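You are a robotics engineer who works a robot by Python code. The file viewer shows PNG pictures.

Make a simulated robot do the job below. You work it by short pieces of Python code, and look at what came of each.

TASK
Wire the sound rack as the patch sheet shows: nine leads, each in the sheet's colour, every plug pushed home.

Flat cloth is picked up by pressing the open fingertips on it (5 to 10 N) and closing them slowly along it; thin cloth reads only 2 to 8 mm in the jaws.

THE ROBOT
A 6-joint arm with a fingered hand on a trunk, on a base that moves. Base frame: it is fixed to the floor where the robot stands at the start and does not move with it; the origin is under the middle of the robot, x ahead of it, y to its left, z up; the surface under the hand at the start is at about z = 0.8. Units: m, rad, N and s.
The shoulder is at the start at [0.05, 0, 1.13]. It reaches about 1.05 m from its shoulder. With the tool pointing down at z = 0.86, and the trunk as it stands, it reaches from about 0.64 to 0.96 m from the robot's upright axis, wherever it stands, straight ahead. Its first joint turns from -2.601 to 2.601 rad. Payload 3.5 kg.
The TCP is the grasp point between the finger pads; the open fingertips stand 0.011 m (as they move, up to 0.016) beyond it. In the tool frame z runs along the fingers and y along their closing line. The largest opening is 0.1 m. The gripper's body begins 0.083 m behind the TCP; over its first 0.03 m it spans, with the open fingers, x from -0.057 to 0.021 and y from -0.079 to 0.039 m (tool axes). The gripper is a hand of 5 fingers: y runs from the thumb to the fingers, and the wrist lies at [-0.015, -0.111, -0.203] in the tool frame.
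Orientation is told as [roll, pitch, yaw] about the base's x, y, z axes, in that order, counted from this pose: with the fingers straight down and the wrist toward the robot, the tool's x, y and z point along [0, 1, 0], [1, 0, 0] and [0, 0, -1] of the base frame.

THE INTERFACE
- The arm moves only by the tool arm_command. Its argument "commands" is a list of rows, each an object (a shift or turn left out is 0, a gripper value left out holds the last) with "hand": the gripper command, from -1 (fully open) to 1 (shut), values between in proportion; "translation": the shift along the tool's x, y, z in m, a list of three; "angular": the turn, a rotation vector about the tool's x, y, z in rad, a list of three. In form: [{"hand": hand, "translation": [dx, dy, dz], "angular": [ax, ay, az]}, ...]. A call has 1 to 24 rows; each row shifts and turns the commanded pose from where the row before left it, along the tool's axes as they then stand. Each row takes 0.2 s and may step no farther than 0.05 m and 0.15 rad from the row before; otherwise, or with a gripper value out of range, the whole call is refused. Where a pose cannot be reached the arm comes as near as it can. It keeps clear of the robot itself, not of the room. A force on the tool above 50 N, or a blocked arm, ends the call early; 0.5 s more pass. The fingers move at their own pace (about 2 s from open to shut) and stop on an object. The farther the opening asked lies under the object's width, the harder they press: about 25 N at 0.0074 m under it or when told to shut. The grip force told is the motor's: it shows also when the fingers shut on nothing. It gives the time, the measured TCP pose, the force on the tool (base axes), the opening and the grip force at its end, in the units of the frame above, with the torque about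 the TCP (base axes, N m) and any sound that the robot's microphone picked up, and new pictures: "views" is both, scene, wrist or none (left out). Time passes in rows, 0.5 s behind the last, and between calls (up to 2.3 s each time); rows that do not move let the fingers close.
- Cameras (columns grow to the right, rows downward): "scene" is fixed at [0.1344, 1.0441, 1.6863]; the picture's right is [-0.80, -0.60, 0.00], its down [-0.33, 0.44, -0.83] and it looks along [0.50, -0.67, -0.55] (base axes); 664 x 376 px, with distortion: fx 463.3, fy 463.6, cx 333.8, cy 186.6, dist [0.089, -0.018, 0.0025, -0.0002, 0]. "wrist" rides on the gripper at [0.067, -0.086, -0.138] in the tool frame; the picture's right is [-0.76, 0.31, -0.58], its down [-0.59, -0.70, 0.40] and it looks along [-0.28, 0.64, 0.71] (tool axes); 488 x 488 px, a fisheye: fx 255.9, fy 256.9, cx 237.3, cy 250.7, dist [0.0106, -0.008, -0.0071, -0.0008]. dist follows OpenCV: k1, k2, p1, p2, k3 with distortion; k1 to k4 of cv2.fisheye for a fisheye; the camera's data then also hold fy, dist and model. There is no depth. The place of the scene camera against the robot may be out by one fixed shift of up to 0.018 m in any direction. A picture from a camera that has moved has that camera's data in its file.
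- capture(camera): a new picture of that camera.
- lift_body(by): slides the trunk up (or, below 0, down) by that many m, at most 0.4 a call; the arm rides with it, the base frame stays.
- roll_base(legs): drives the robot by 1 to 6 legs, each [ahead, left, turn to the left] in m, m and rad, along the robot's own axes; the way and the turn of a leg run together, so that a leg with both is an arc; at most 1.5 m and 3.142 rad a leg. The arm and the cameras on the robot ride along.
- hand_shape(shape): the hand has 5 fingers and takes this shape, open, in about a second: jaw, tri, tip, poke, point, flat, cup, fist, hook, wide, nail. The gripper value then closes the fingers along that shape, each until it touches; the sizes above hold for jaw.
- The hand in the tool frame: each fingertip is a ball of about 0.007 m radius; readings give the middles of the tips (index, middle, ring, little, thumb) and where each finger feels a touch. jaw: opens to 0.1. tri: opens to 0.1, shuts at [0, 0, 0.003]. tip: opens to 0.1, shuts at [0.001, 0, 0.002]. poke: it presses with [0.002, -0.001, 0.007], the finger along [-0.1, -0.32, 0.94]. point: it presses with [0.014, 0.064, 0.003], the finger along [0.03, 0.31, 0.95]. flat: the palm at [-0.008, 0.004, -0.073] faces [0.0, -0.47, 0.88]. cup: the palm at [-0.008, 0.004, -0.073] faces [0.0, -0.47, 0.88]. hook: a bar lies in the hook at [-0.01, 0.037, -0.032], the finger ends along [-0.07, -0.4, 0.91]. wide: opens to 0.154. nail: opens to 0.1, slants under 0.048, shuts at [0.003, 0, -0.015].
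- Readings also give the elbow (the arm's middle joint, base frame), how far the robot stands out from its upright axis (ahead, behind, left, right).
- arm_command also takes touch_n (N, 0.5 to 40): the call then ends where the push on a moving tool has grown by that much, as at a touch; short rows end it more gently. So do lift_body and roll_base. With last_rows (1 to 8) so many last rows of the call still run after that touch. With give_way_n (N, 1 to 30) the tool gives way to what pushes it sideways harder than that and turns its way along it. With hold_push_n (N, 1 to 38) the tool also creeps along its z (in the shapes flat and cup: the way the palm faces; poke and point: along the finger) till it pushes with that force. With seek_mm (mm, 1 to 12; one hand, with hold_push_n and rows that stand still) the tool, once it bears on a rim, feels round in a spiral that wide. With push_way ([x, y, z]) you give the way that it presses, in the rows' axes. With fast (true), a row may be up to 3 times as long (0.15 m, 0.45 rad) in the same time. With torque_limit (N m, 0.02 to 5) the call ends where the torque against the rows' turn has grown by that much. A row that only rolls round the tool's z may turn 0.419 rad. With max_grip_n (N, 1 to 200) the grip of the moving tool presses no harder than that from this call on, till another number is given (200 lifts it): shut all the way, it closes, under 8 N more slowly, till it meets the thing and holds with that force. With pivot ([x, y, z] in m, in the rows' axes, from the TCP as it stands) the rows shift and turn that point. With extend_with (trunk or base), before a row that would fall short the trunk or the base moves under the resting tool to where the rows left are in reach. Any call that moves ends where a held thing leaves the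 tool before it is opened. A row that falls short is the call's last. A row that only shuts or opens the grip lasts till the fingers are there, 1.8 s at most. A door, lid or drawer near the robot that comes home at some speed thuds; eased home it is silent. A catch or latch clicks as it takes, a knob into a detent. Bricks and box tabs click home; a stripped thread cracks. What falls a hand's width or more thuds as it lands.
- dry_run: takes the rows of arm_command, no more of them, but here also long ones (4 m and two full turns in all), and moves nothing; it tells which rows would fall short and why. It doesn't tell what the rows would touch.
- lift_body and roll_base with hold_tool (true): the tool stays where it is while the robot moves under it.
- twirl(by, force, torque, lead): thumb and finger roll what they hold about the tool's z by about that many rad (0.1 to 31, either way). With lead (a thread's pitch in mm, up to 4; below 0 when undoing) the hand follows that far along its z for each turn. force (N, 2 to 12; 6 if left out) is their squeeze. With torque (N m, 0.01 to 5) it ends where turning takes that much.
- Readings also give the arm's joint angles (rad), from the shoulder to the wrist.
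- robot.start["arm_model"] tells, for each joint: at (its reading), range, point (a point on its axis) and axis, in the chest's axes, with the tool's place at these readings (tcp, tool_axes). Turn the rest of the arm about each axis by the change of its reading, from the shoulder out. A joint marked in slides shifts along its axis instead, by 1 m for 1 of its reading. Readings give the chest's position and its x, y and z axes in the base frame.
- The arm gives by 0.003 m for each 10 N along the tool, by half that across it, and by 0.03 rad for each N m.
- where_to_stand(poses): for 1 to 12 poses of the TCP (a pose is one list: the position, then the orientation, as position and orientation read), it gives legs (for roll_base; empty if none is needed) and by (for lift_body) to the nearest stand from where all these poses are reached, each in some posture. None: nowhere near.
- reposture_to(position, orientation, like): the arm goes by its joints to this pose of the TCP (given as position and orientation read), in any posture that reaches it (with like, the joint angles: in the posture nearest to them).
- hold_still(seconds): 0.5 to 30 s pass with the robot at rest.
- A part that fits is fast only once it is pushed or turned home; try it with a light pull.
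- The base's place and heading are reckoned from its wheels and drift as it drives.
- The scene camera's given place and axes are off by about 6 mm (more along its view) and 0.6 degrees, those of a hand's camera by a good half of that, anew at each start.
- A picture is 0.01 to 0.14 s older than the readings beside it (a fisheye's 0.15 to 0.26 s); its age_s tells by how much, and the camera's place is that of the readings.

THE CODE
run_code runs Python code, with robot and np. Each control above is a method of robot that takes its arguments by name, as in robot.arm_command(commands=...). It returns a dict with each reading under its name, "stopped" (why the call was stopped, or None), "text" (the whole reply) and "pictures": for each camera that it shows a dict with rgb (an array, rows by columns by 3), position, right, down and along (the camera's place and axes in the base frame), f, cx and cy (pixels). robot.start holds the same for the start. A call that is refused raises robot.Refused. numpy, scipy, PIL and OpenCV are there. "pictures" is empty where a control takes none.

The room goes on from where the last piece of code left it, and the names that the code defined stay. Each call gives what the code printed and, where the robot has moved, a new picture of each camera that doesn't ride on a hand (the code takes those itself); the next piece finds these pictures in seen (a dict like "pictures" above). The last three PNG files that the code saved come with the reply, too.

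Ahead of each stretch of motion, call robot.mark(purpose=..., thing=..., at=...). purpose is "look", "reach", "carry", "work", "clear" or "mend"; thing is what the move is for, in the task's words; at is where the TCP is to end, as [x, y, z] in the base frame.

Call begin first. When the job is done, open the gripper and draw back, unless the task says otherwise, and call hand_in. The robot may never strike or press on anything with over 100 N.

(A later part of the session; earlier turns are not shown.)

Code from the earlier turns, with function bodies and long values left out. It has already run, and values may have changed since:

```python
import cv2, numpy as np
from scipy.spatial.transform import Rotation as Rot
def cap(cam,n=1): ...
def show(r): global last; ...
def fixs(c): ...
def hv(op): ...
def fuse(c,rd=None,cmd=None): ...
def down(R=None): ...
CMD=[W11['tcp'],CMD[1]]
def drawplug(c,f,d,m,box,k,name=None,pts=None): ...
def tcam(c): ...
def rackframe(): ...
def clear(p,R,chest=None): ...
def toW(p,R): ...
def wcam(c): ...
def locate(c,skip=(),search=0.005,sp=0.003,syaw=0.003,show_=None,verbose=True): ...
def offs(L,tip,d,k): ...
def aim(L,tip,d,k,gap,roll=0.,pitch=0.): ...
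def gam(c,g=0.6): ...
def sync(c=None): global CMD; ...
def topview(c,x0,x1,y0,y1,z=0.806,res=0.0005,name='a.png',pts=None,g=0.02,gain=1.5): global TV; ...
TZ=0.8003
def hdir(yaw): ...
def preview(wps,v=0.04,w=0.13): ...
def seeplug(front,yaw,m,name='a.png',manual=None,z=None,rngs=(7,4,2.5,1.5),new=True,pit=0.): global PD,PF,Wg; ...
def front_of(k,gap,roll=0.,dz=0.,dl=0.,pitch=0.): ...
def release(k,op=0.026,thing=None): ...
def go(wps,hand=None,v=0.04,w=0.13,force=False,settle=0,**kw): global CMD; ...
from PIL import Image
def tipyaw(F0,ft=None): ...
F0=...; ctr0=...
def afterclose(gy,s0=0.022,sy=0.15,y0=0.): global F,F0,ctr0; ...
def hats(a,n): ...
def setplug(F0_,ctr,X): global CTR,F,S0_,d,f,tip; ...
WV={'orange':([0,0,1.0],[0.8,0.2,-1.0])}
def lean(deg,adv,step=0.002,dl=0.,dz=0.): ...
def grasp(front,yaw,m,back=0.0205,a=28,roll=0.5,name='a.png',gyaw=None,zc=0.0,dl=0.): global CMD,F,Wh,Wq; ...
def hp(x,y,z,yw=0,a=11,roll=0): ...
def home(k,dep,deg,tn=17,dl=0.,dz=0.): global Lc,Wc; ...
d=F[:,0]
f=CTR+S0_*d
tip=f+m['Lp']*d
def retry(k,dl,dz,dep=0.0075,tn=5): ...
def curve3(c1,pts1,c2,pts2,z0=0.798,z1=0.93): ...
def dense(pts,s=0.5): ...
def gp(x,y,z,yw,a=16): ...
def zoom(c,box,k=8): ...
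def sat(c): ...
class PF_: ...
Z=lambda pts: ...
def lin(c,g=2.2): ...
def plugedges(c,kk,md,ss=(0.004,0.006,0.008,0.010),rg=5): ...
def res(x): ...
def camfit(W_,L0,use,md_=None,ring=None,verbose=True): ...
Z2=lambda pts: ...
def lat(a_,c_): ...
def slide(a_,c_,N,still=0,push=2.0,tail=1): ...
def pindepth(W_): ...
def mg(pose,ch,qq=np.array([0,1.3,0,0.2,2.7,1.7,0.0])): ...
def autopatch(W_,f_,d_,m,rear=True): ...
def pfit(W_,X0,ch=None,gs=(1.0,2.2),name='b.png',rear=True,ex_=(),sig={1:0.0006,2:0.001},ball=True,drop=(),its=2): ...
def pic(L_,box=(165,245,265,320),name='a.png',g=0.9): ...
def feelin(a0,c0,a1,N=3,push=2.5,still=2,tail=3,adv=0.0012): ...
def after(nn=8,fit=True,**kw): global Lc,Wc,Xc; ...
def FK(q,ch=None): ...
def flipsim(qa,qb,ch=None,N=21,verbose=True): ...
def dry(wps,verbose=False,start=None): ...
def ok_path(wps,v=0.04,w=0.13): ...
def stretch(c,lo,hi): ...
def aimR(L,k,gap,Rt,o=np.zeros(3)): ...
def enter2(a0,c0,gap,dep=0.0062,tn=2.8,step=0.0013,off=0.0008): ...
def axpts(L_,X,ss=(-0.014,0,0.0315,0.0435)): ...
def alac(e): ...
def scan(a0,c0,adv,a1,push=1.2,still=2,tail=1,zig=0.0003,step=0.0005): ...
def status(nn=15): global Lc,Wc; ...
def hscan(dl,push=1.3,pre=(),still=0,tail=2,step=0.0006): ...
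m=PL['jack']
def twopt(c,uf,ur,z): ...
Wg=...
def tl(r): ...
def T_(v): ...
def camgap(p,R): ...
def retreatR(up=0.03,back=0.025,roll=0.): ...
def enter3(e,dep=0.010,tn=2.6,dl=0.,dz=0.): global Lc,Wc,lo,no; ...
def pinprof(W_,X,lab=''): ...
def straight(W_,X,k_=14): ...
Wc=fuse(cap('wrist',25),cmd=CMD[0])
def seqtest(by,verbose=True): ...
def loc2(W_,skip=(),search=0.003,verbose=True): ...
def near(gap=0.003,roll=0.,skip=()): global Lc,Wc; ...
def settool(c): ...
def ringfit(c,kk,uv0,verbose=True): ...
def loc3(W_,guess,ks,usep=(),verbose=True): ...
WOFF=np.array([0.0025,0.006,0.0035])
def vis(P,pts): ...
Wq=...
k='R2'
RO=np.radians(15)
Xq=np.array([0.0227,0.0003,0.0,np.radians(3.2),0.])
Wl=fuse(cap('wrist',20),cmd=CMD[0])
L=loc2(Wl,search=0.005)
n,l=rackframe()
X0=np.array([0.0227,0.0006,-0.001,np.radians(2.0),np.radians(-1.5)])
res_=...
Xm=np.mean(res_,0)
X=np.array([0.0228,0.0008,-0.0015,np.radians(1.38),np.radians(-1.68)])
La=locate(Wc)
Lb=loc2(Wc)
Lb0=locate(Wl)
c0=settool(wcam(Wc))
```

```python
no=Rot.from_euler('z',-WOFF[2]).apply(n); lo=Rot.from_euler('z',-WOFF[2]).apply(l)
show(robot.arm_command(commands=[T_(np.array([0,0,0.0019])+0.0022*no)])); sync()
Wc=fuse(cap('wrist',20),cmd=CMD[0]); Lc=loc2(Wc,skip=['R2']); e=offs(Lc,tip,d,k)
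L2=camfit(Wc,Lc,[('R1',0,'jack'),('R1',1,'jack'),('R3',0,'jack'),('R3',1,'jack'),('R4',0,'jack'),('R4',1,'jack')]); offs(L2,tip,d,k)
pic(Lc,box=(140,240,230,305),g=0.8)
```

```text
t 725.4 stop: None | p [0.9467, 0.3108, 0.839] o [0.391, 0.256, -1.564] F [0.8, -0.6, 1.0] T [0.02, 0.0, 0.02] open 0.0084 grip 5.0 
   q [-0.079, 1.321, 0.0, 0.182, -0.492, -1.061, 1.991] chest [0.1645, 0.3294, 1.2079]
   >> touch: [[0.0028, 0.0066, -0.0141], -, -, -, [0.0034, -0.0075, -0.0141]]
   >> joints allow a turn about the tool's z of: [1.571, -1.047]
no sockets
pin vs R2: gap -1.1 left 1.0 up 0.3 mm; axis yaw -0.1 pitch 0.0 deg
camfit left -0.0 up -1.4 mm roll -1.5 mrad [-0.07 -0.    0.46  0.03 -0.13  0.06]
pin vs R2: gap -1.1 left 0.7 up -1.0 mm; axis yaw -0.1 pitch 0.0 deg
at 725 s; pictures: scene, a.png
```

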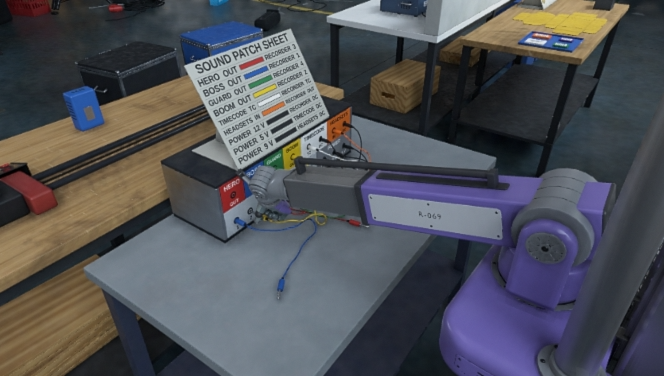

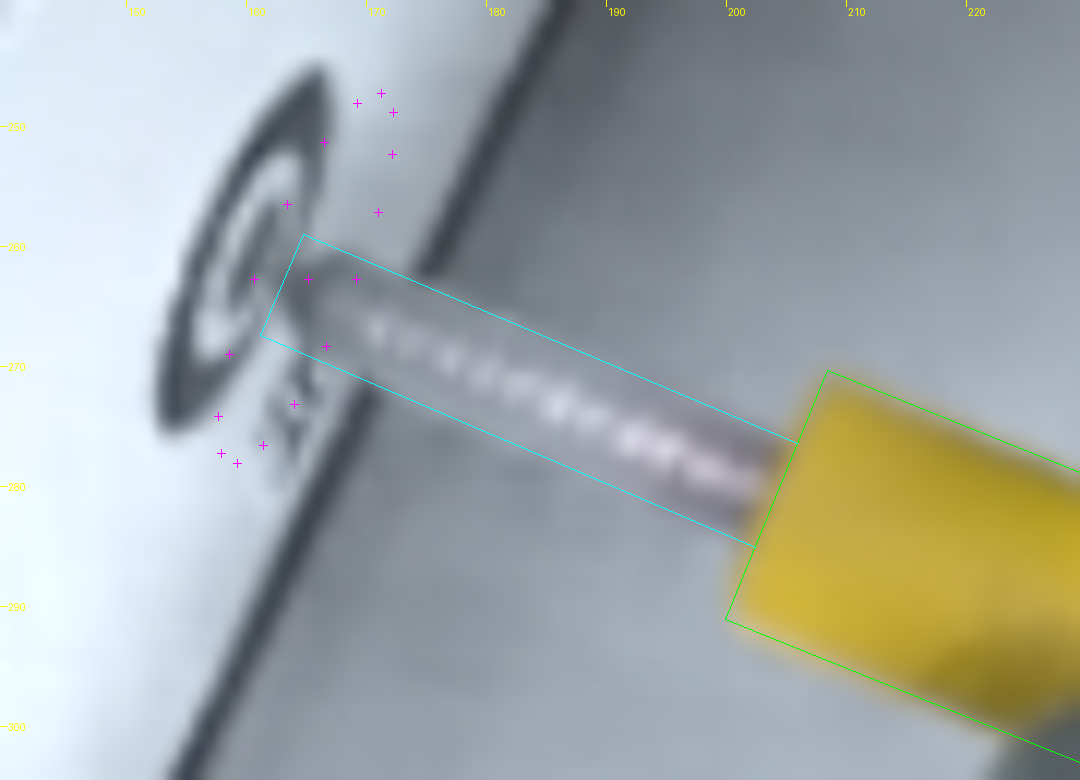

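```python
WOFF=np.array([0.0005,0.0045,0.0035])
Lc=loc2(Wc,search=0.007); e=offs(Lc,tip,d,k)
L2=camfit(Wc,Lc,[('R1',0,'jack'),('R1',1,'jack'),('R3',0,'jack'),('R3',1,'jack'),('R4',0,'jack'),('R4',1,'jack')]); offs(L2,tip,d,k)
pic(Lc,box=(140,240,230,305),g=0.8)
```

```text
locate ['HERO', 'BOSS', 'GUARD', 'R1', 'R2', 'R3', 'R4'] shift mm [-1.6  0.8 -1.1] rot deg [ 0.05 -0.03  0.09] max res px 0.21
pin vs R2: gap 2.3 left 0.6 up -0.8 mm; axis yaw 0.0 pitch 0.1 deg
camfit left 0.3 up -0.5 mm roll -1.8 mrad [-0.06  0.    0.42  0.   -0.18  0.06]
pin vs R2: gap 2.3 left 0.6 up -1.2 mm; axis yaw 0.0 pitch 0.1 deg
at 725 s; pictures: a.png
```

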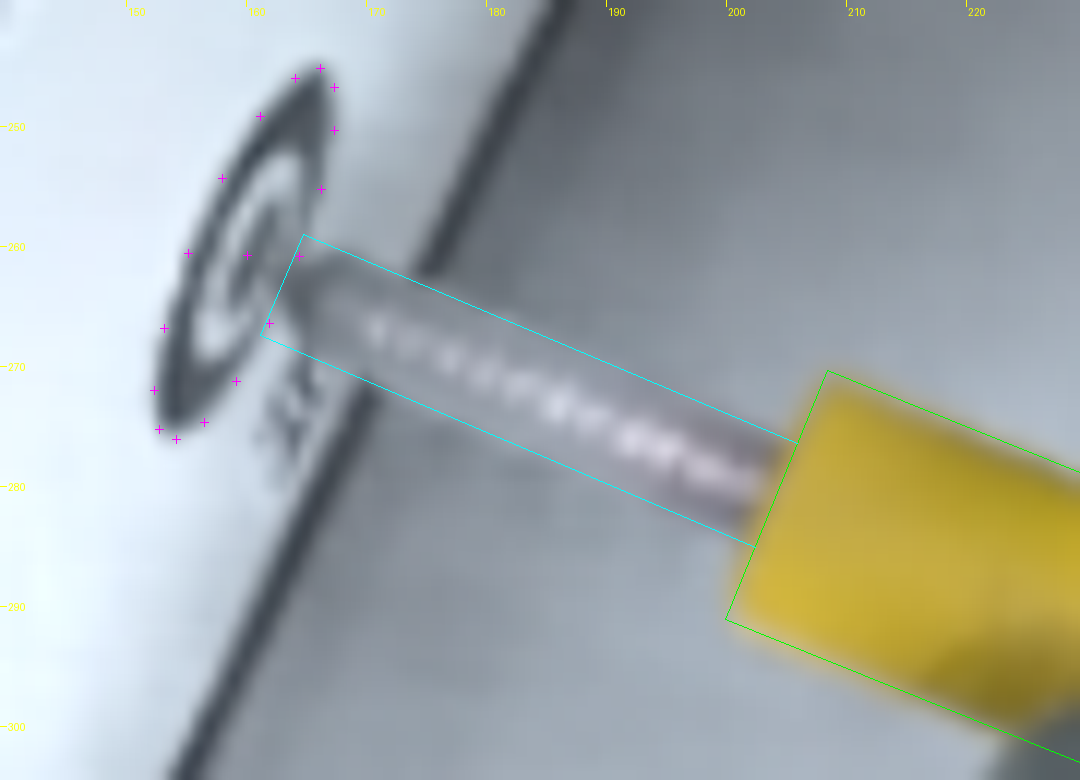

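```python
L=Lc; Wl=Wc; WOFF=np.array([-0.001,0.005,0.0035])
e=enter3(e,tn=2.4,dl=-0.0001,dz=0.0002)
Image.fromarray(zoom(gam(Wc,0.8),(145,235,205,295),16)).save('b.png')
```

```text
t 728.8 stop: stopped in row 13: the force on the tool changed by as much as was asked; the commanded pose now lies on the row's line, as far along as the tool got | p [0.9566, 0.3096, 0.8407] o [0.391, 0.256, -1.564] F [-1.4, -0.8, -0.7] T [-0.02, -0.02, 0.0] open 0.0084 grip 6.7 
   q [-0.079, 1.326, 0.0, 0.192, -0.49, -1.066, 1.99] chest [0.1644, 0.3294, 1.2079]
   >> touch: [[0.0033, 0.0069, -0.0133], -, -, -, [0.0022, -0.0062, -0.0133]]
   >> joints allow a turn about the tool's z of: [1.571, -1.047]
   >> stopped in row 13: the force on the tool changed by as much as was asked; the commanded pose now lies on the row's line, as far along as the tool got
no sockets
pin vs R2: gap -7.9 left 0.9 up 1.1 mm; axis yaw -0.1 pitch 0.1 deg
at 729 s; pictures: scene, a.png, b.png
```

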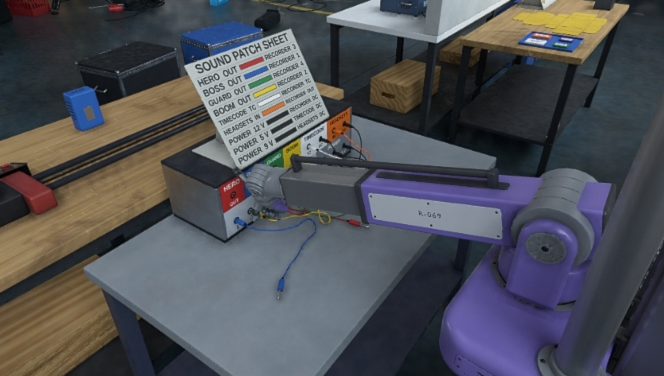

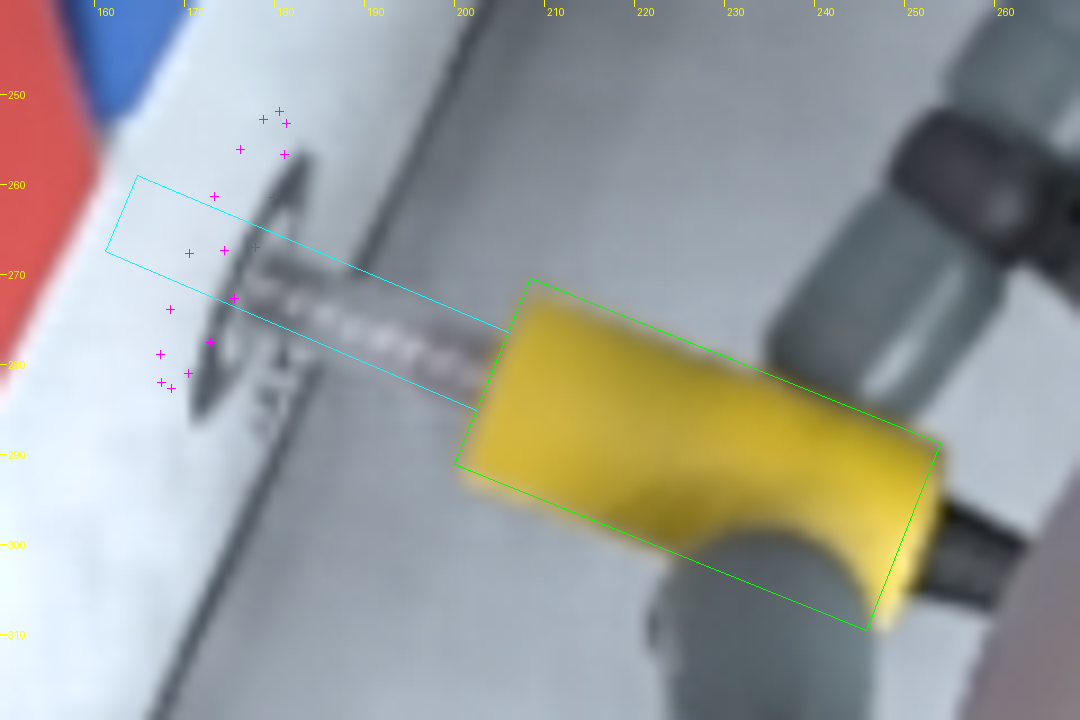

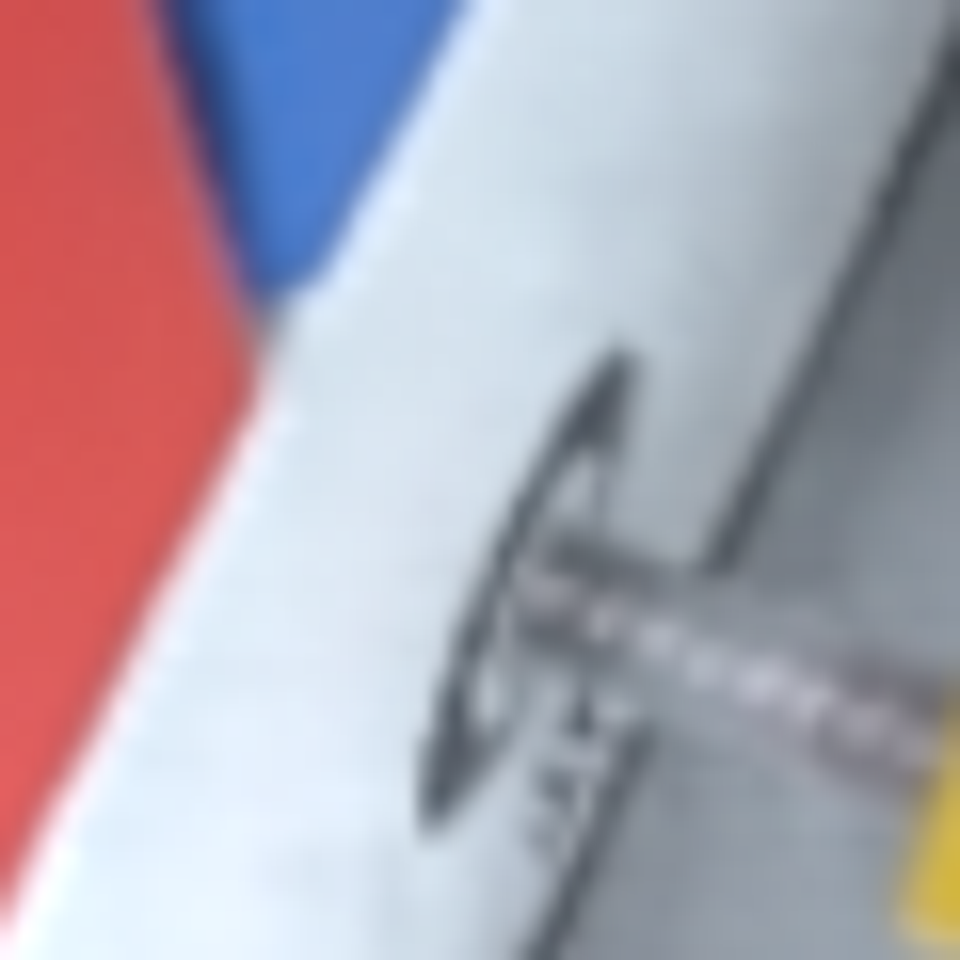

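```python
WOFF=np.array([0.0015,0.005,0.0035]); dep=0.0095
for deg in (5,6,7):
    ps=lean(deg,m['Lp']-dep+0.003); print(deg,{a:round(b*1e3,1) for a,b in clear(*toW(*ps[-1])).items()})
ok=home(k,dep,7,tn=18,dl=0.0007,dz=-0.0006); print(ok)
```

```text
5 {'wrist': np.float64(81.4), 'base': np.float64(55.6), 'cam': np.float64(20.8), 'fore': np.float64(146.0), 'palm': np.float64(29.4), 'kn': np.float64(49.0)}
6 {'wrist': np.float64(83.7), 'base': np.float64(57.9), 'cam': np.float64(22.5), 'fore': np.float64(148.5), 'palm': np.float64(30.6), 'kn': np.float64(49.3)}
7 {'wrist': np.float64(86.1), 'base': np.float64(60.2), 'cam': np.float64(24.2), 'fore': np.float64(150.9), 'palm': np.float64(31.7), 'kn': np.float64(49.6)}
t 732.4 stop: None | p [0.9836, 0.3124, 0.8425] o [0.516, 0.253, -1.539] F [-14.3, 0.9, 4.5] T [-0.15, -0.14, -0.15] open 0.0077 grip 10.5 
   q [-0.08, 1.312, 0.0, 0.201, -0.545, -0.956, 2.079] chest [0.1619, 0.3294, 1.2082]
   >> touch: [[0.0028, 0.0071, -0.0143], -, -, -, [0.0003, -0.0069, -0.0126]]
   >> joints allow a turn about the tool's z of: [1.571, -1.047]
   >> heard: snap
locate ['HERO', 'BOSS'] shift mm [-0.6 -0.9 -0.1] rot deg [ 0.01  0.   -0.1 ] max res px 0.05
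True
at 732 s; pictures: scene, a.png
```

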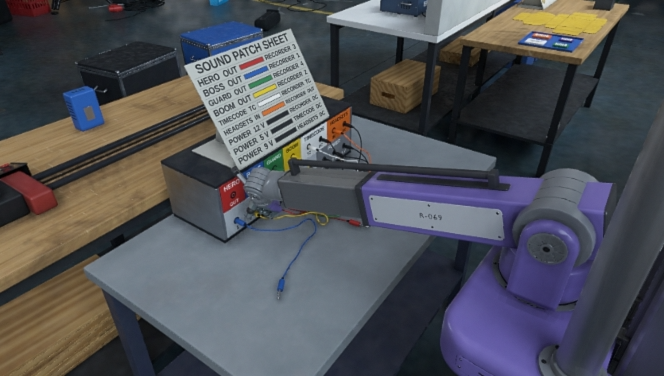

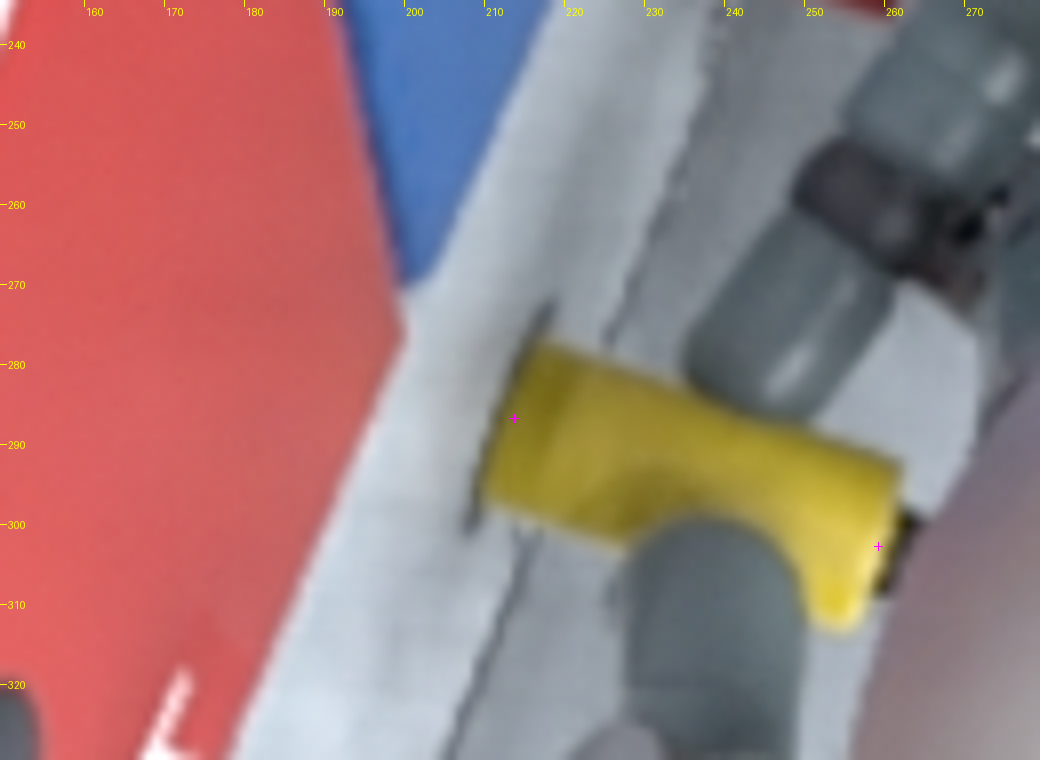

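```python
release(k,op=0.021,thing='yellow plug in RECORDER IN 2')
S=fixs(cap('scene',10))
Image.fromarray(zoom(S,(225,190,385,310),7)).save('a.png')
topview(S,0.62,1.0,0.02,0.56,z=TZ+0.005,name='b.png',gain=1.4)
cl=wcam(Wl)
Image.fromarray(np.clip(gam(fuse(cap('wrist',3)),0.8)['rgb'],0,255).astype(np.uint8)).resize((976,976),Image.BICUBIC).save('c.png')
```

```text
t 733.9 stop: None | p [0.9859, 0.3142, 0.8427] o [0.512, 0.249, -1.536] F [-1.5, 3.3, 5.3] T [-0.24, 0.09, -0.02] open 0.0232 grip 0.2 
   q [-0.084, 1.312, 0.0, 0.201, -0.545, -0.958, 2.075] chest [0.1629, 0.3301, 1.2083]
   >> touch: [[0.0002, 0.0489, -0.0324], [-0.0073, 0.0036, -0.0245], -, -, -]
   >> joints allow a turn about the tool's z of: [1.571, -1.047]
at 734 s; pictures: scene, a.png, b.png, c.png
```

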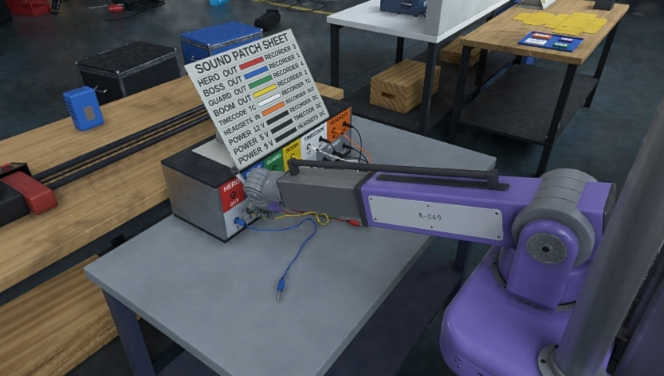

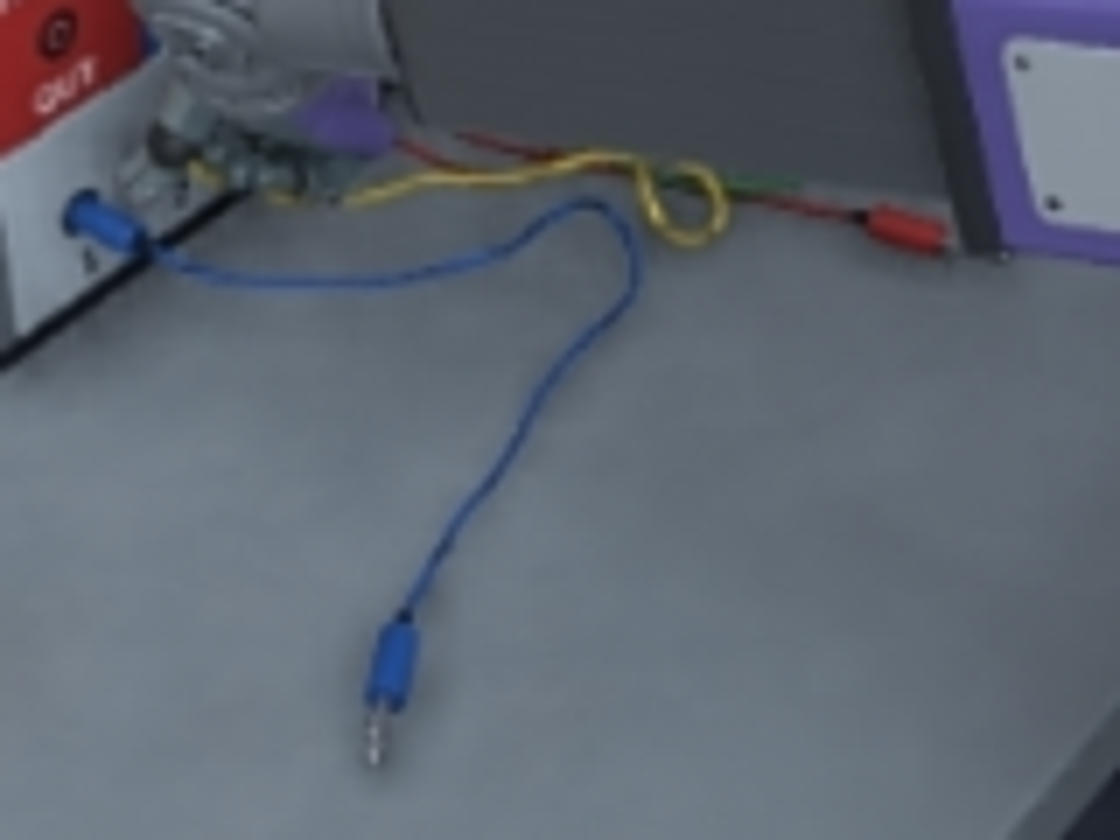

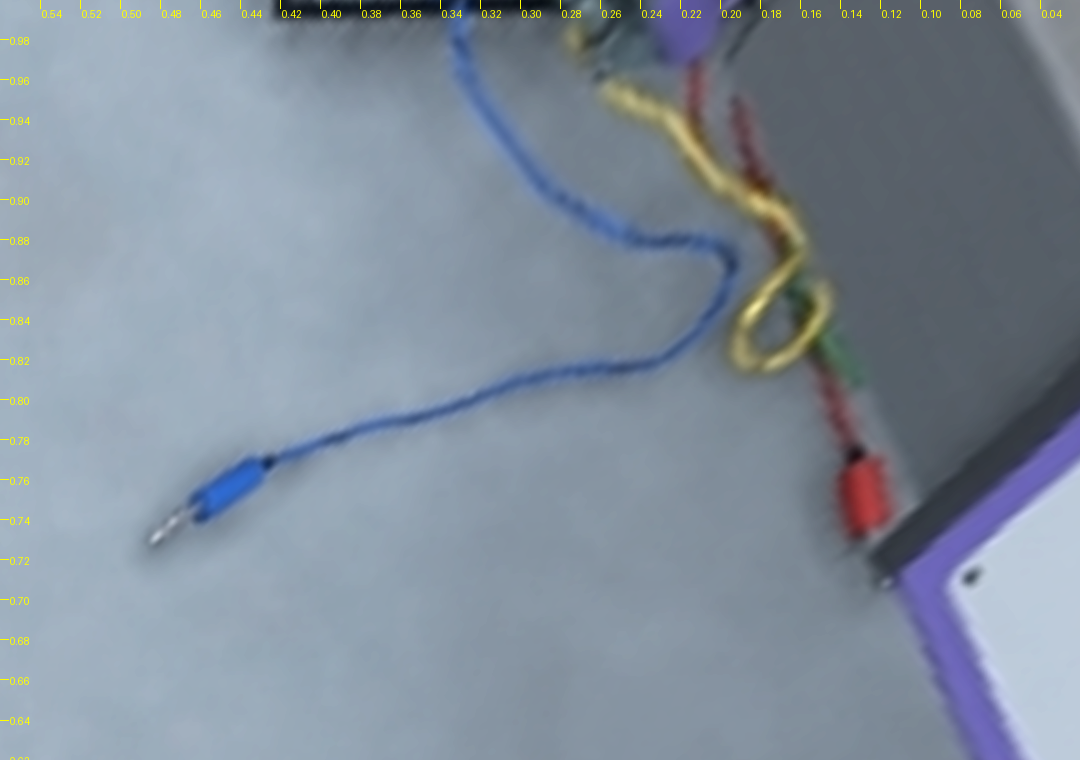

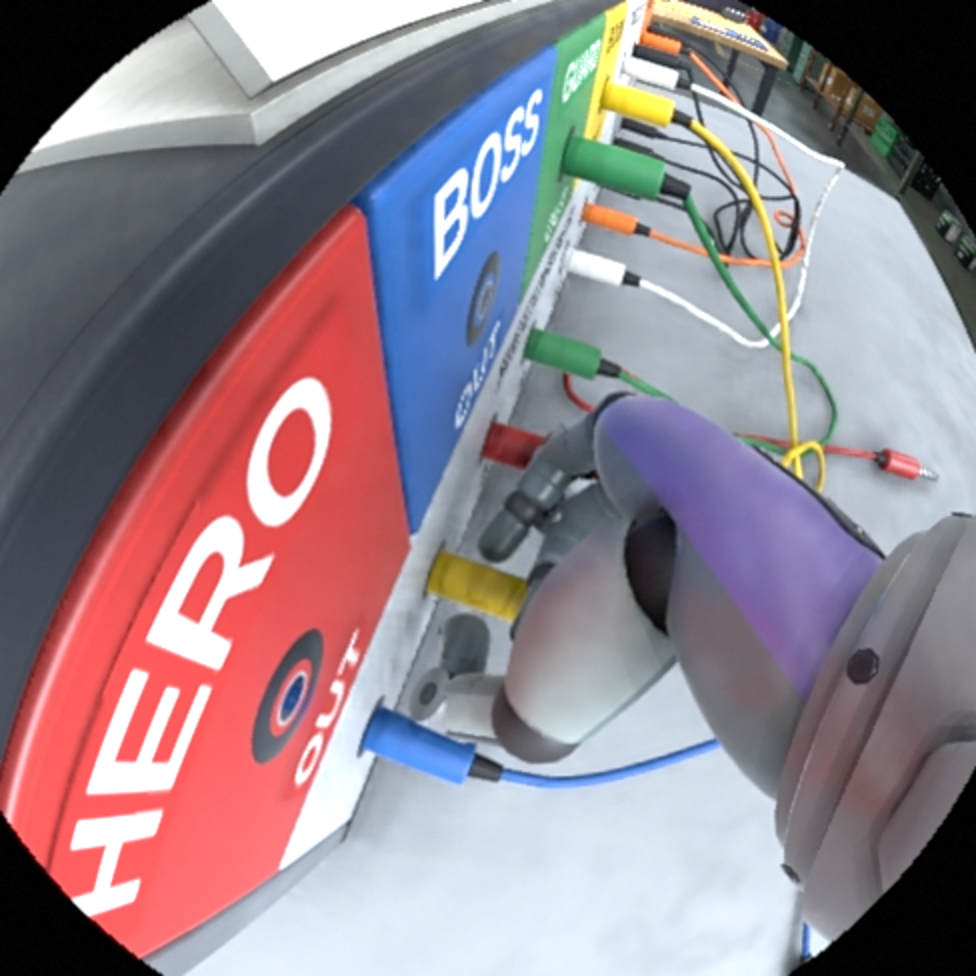

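```python
f0=np.array([0.744,0.462,TZ+0.0072]); yd=124.; G=f0-0.022*hdir(np.radians(yd))
wps=[retreatR(0.036,0.018,np.radians(9)),gp(0.86,0.385,0.895,45,22),gp(0.775,0.43,0.865,105,20),gp(G[0],G[1],TZ+0.036,yd-2,20)]
preview(wps+[gp(G[0],G[1],TZ+0.0078,yd-2,20)]); assert ok_path(wps)
robot.mark(purpose='reach',thing='blue lead: second plug',at=[float(x) for x in gp(G[0],G[1],TZ+0.0078,yd,20)[0]])
go(wps,hand=hv(0.023),settle=2)
fr,yw=seeplug(f0,np.radians(yd),m)
Image.fromarray(np.clip(gam(Wg,0.8)['rgb'],0,255).astype(np.uint8)).resize((976,976),Image.BICUBIC).save('b.png')
```

```text
rows 20 margins [2.4359 0.471  0.0198 2.0509 1.033  0.9434] jump 0.28 q [ 0.0371  1.1343  0.      0.0633  0.8114 -0.8875 -0.9258] {'wrist': 0.119, 'base': 0.084, 'cam': 0.06, 'fore': 0.181, 'palm': 0.051, 'kn': 0.068}
t 738.3 stop: None | p [0.7534, 0.4408, 0.8181] o [0.356, -0.013, 0.556] F [0.2, -0.1, 0.4] T [-0.02, -0.02, -0.03] open 0.0234 grip 0.1 
   q [0.03, 1.173, 0.0, 0.051, 0.81, -0.918, -0.906] chest [0.1632, 0.3297, 1.2082]
   >> mean force: [-0.31, -0.02, -0.3]
   >> joints allow a turn about the tool's z of: [3.142, -2.094]
   off by [-0.0012 -0.0006 -0.0036]
fit: front 14.4 mm ahead, off left/up -0.2 -0.0 mm, yaw 0.0 pitch 0.0 deg, rms 0.11 px
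front [0.7445 0.4616 0.8075] yaw 124.0 box 157 259
at 738 s; pictures: scene, a.png, b.png
```

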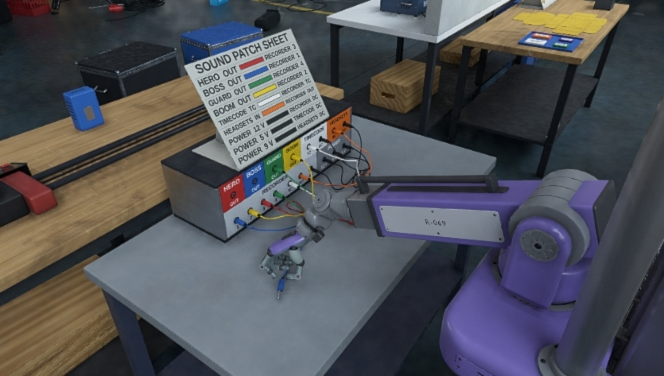

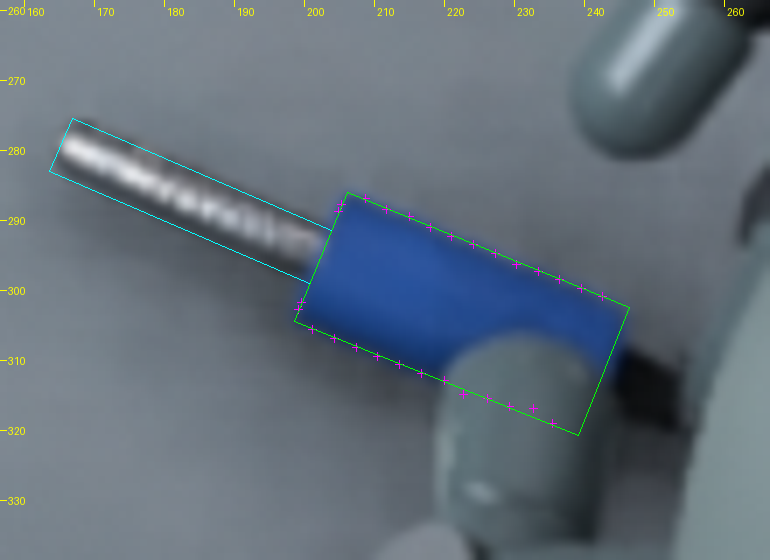

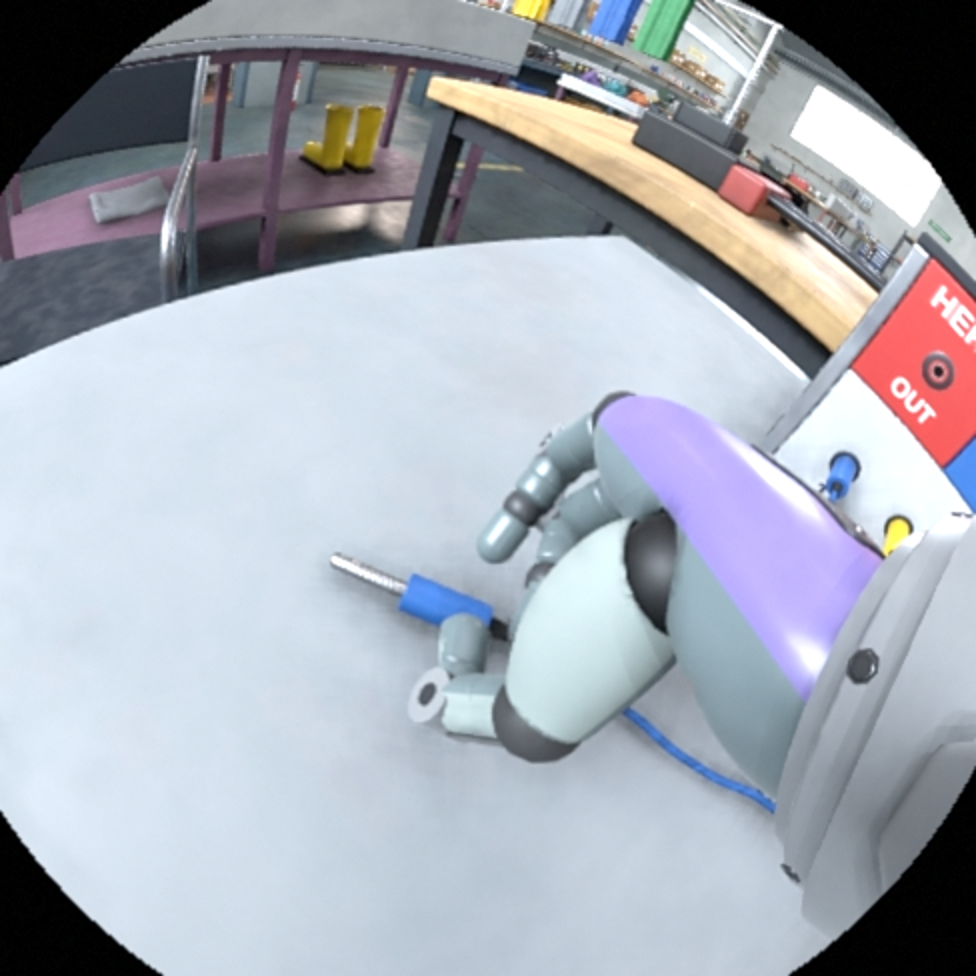

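```python
gy=yw-np.radians(2.0)
ok=grasp(fr,yw,m,back=0.0225,a=20,gyaw=gy); print(ok)
if ok:
    show(robot.arm_command(commands=[{'hand':1.0},{}],max_grip_n=11,hold_push_n=3,push_way=down()))
    Wq=sync(fuse(cap('wrist',12))); afterclose(gy,y0=np.radians(2))
    X0=np.array([0.022,0.0,0.0,np.radians(2.0),0.]); rs=[]
    for ch in WV['blue']: rs+=pfit(Wq,X0,ch=ch,name=None,sig={1:0.001,2:0.0003,4:0.004})
    Xq=np.median(rs,0); setplug(F0,ctr0,Xq); drawplug(gam(tcam(Wq)),f,d,m,(150,240,280,335),7,'a.png')
```

```text
t 739.9 stop: None | p [0.7553, 0.4384, 0.794] o [0.346, 0.012, 0.556] F [0.4, 0.5, -0.1] T [-0.03, 0.04, 0.0] open 0.0233 grip 0.0 
   q [0.023, 1.141, 0.0, 0.063, 0.794, -0.895, -0.909] chest [0.1632, 0.3297, 1.2082]
   >> joints allow a turn about the tool's z of: [3.142, -2.094]
t 742.9 stop: None | p [0.7569, 0.4397, 0.7935] o [0.346, 0.012, 0.554] F [0.0, -0.4, 1.1] T [-0.05, 0.03, 0.01] open 0.0106 grip 4.4 
   q [0.023, 1.138, 0.0, 0.063, 0.796, -0.892, -0.913] chest [0.163, 0.3296, 1.2082]
   >> mean force: [0.24, -0.19, 2.24]
   >> touch: [[0.0043, 0.0079, -0.0148], -, -, -, [0.0025, -0.0087, -0.0153]]
   >> joints allow a turn about the tool's z of: [3.142, -2.094]
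True
t 743.5 stop: None | p [0.757, 0.4398, 0.7935] o [0.346, 0.012, 0.556] F [0.2, -0.7, 5.3] T [0.02, -0.01, 0.01] open 0.0089 grip 10.8 
   q [0.023, 1.138, 0.0, 0.065, 0.798, -0.892, -0.913] chest [0.1635, 0.3289, 1.2076]
   >> mean force: [-0.2, -0.99, 3.27]
   >> touch: [[0.0037, 0.0076, -0.0141], -, -, -, [0.0029, -0.0078, -0.0136]]
   >> joints allow a turn about the tool's z of: [3.142, -2.094]
pinch height over axis mm [1.3 1.6]
fit: front 21.8 mm ahead, off left/up 0.2 0.1 mm, yaw 0.1 pitch 0.0 deg, rms 0.14 px
ctr0 [ 0.0031 -0.0007 -0.014 ] yaw in hand 2.1, tip line 3.4
s 21.7 left -0.1 up -0.3 yaw 2.3±0.2 pitch -0.1±0.2 r 7.20 L 31.70 sg 0.92 sh 0.30 Lp 29.50 rp 3.00 rms 1.93
    g 1.0 tip left 2.0 up -0.4
s 21.8 left 0.3 up 0.5 yaw 2.5±0.4 pitch 0.0±0.2 r 7.20 L 31.70 sg 0.92 sh 0.30 Lp 29.50 rp 3.00 rms 1.77
    g 2.2 tip left 2.5 up 0.6
s 22.0 left -0.0 up -0.3 yaw 2.2±0.2 pitch 0.1±0.2 r 7.20 L 31.70 sg 1.50 sh 0.30 Lp 29.50 rp 3.00 rms 1.70
    g 1.0 tip left 2.0 up -0.2
s 22.2 left -0.2 up -0.4 yaw 1.8±0.5 pitch 0.1±0.2 r 7.20 L 31.70 sg 1.38 sh 0.30 Lp 29.50 rp 3.00 rms 4.65
    g 2.2 tip left 1.4 up -0.4
at 744 s; pictures: scene, a.png
```

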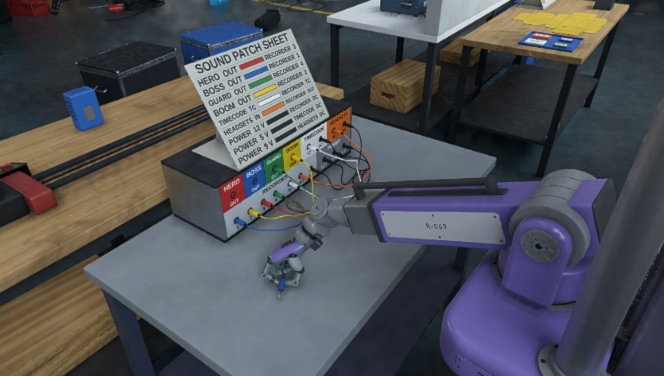

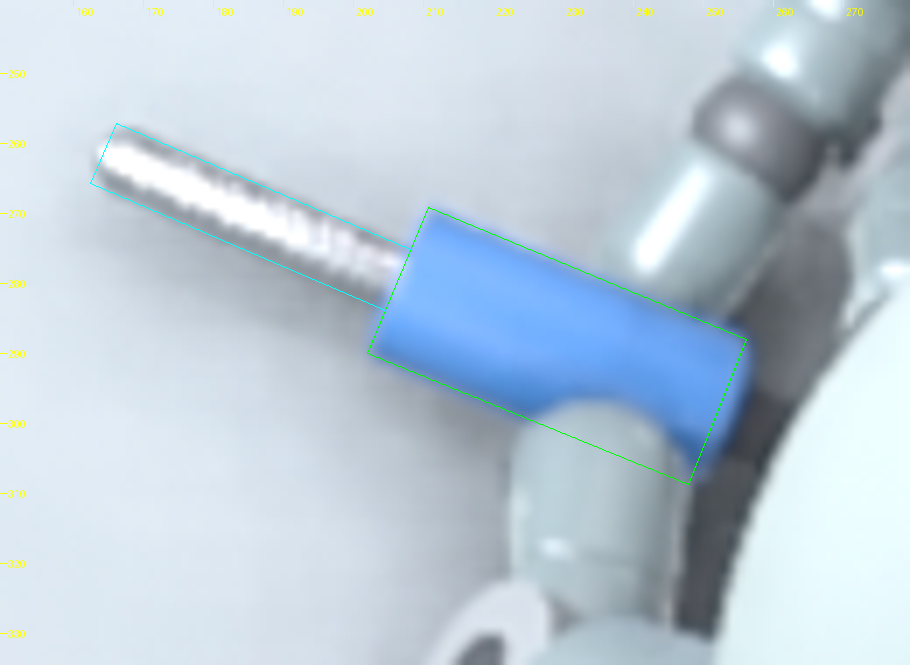

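```python
k='BOSS'; RO=0.
Xq=np.array([0.0218,0.0001,0.0,np.radians(2.3),0.]); setplug(F0,ctr0,Xq)
P1=front_of(k,0.011,dz=0.0025)
wps=[(CMD[0]+[0.008,-0.003,0.03],CMD[1]),hp(0.835,0.385,0.895,75,20),hp(0.885,0.315,0.935,25,20),front_of(k,0.035,dz=0.0025),P1]
preview(wps); assert ok_path(wps)
robot.mark(purpose='carry',thing='blue lead: second plug to BOSS OUT',at=[float(x) for x in P1[0]])
go(wps,v=0.034,w=0.12,settle=2)
Wl=fuse(cap('wrist',20),cmd=CMD[0]); L=loc2(Wl,search=0.007); n,l=rackframe()
e=offs(L,tip,d,k); pic(L,box=(135,225,275,330))
Image.fromarray(np.clip(gam(Wl,0.8)['rgb'],0,255).astype(np.uint8)).resize((976,976),Image.BICUBIC).save('b.png')
```

```text
rows 20 margins [2.4722 0.5062 0.0331 2.0842 0.7565 1.0319] jump 0.24 q [-0.0892  1.4247  0.      0.1723 -0.7207 -1.2506  1.9644] {'wrist': 0.136, 'base': 0.097, 'cam': 0.07, 'fore': 0.19, 'palm': 0.063, 'kn': 0.09}
t 748.3 stop: None | p [0.9367, 0.2731, 0.9238] o [0.346, -0.003, -1.584] F [0.0, 0.1, -0.5] T [0.01, 0.0, 0.0] open 0.0094 grip 5.5 
   q [-0.101, 1.421, 0.0, 0.171, -0.724, -1.248, 1.969] chest [0.1638, 0.331, 1.2075]
   >> mean force: [0.0, -0.26, -0.52]
   >> touch: [[0.0032, 0.0072, -0.014], -, -, -, [0.0035, -0.0067, -0.0141]]
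   >> joints allow a turn about the tool's z of: [1.396, -1.222]
   off by [-0.0003 -0.001  -0.0035]
locate ['HERO', 'BOSS', 'R1', 'R2'] shift mm [ 1.  -1.2  0.4] rot deg [ 0.13  0.16 -0.12] max res px 0.33
pin vs BOSS: gap 10.9 left -2.0 up -0.9 mm; axis yaw -0.2 pitch -0.2 deg
at 748 s; pictures: scene, a.png, b.png
```

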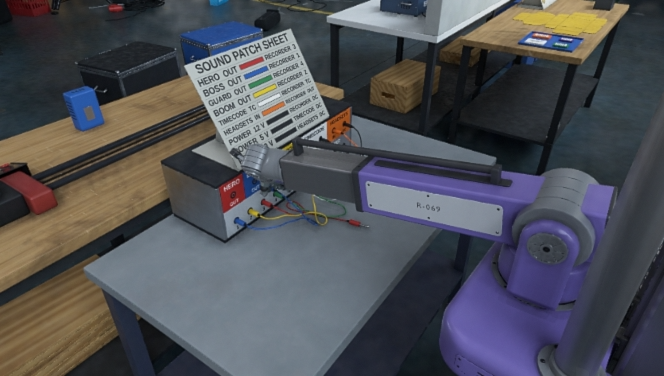

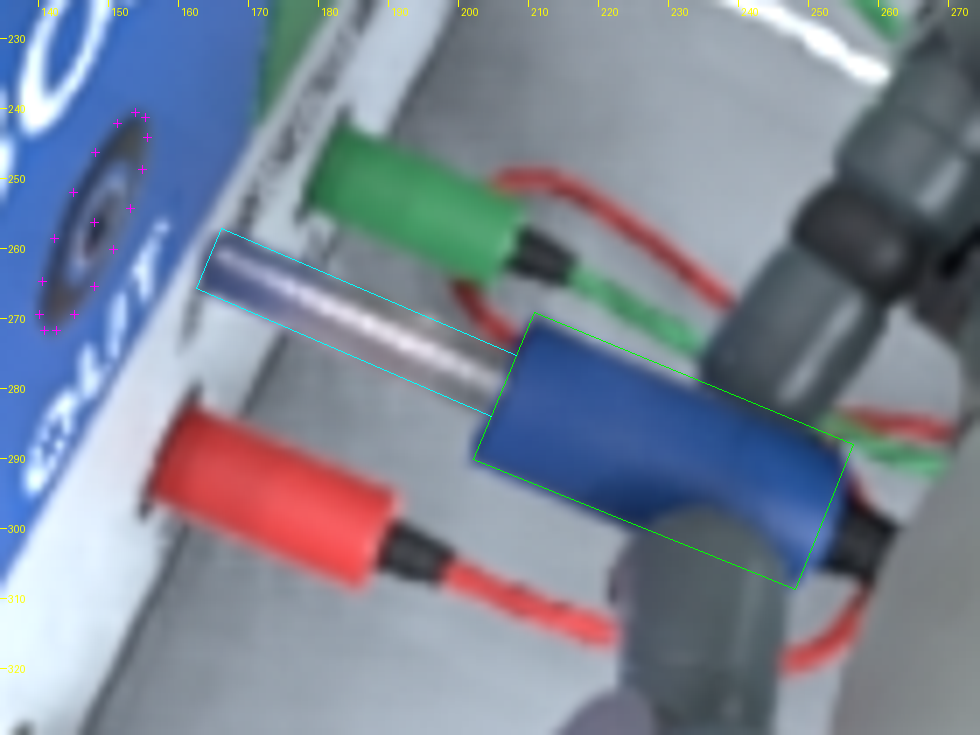

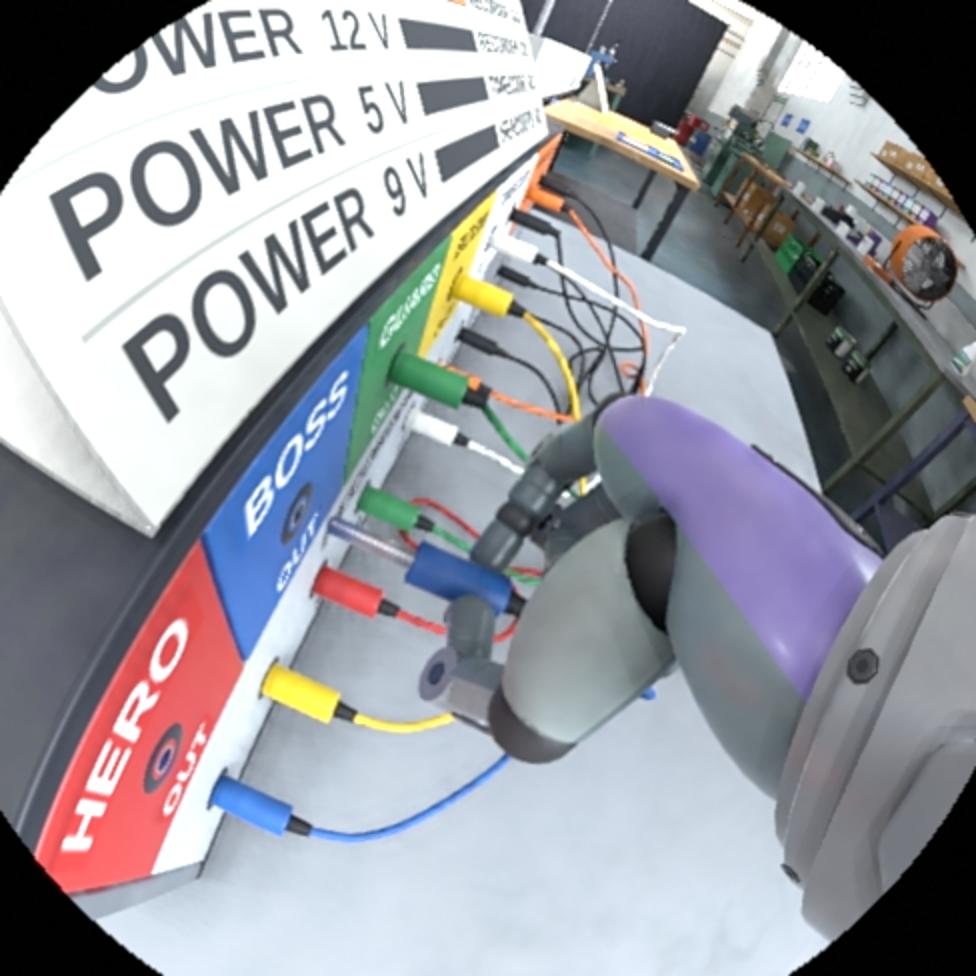

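```python
X0=np.array([0.0218,0.0003,-0.0006,np.radians(2.3),0.]); res_=[]
for ch in ([1.0,0,0],[-0.8,-0.2,1.0],None):
    print('ch',ch); res_+=pfit(Wl,X0,ch=ch,name=None,sig={1:0.001,2:0.0015})
print('tip line',np.degrees(tipyaw(F0)),last['fingertips'])
X=np.array([0.0218,0.0003,-0.0007,np.radians(2.3),np.radians(0.3)]); setplug(F0,ctr0,X); offs(L,tip,d,k); pic(L,box=(150,245,270,320),g=0.8)
Image.fromarray(np.vstack([straight(Wq,Xq,10),straight(Wl,X,10)])).save('c.png')
```

```text
ch [1.0, 0, 0]
s 22.3 left 0.6 up -0.5 yaw 1.9±0.7 pitch 1.4±1.2 r 7.20 L 31.70 sg 0.97 sh 0.30 Lp 29.50 rp 3.00 rms 4.33
    g 1.0 tip left 2.3 up 0.8
s 22.1 left 0.6 up -0.6 yaw 8.6±0.7 pitch 12.8±1.1 r 7.20 L 31.70 sg 0.83 sh 0.30 Lp 29.50 rp 3.00 rms 2.91
    g 2.2 tip left 8.4 up 10.9
ch [-0.8, -0.2, 1.0]
s 22.0 left 0.2 up -1.0 yaw 2.2±1.1 pitch 3.5±1.9 r 7.20 L 31.70 sg 1.86 sh 0.30 Lp 29.50 rp 3.00 rms 2.14
    g 1.0 tip left 2.2 up 2.2
s 23.5 left 0.3 up -0.9 yaw 12.8±2.1 pitch 15.1±3.1 r 7.20 L 31.70 sg 0.81 sh 0.30 Lp 29.50 rp 3.00 rms 4.30
    g 2.2 tip left 12.2 up 13.1
ch None
s 21.9 left 1.4 up 1.0 yaw -0.4±0.7 pitch -3.6±1.0 r 7.20 L 31.70 sg 0.78 sh 0.30 Lp 29.50 rp 3.00 rms 4.91
    g 1.0 tip left 1.0 up -2.3
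s 22.1 left 0.6 up -0.6 yaw 5.8±0.8 pitch 7.6±1.1 r 7.20 L 31.70 sg 0.84 sh 0.30 Lp 29.50 rp 3.00 rms 3.67
    g 2.2 tip left 5.8 up 6.2
tip line 4.2148234996687055 [[0.0044, 0.0124, -0.0144], [-0.0084, -0.0159, -0.0469], [-0.0236, -0.0189, -0.0538], [-0.0321, -0.0169, -0.0604], [0.0029, -0.0127, -0.0156]]
pin vs BOSS: gap 10.9 left -1.8 up -1.3 mm; axis yaw -0.2 pitch 0.1 deg
 tip [164.3 261.4] front [206.5 279.6] rear [252.3 298.3] len 45.90 49.47
 tip [164.2 262. ] front [206.2 280.3] rear [251.8 299.1] len 45.83 49.32
at 748 s; pictures: a.png, c.png
```

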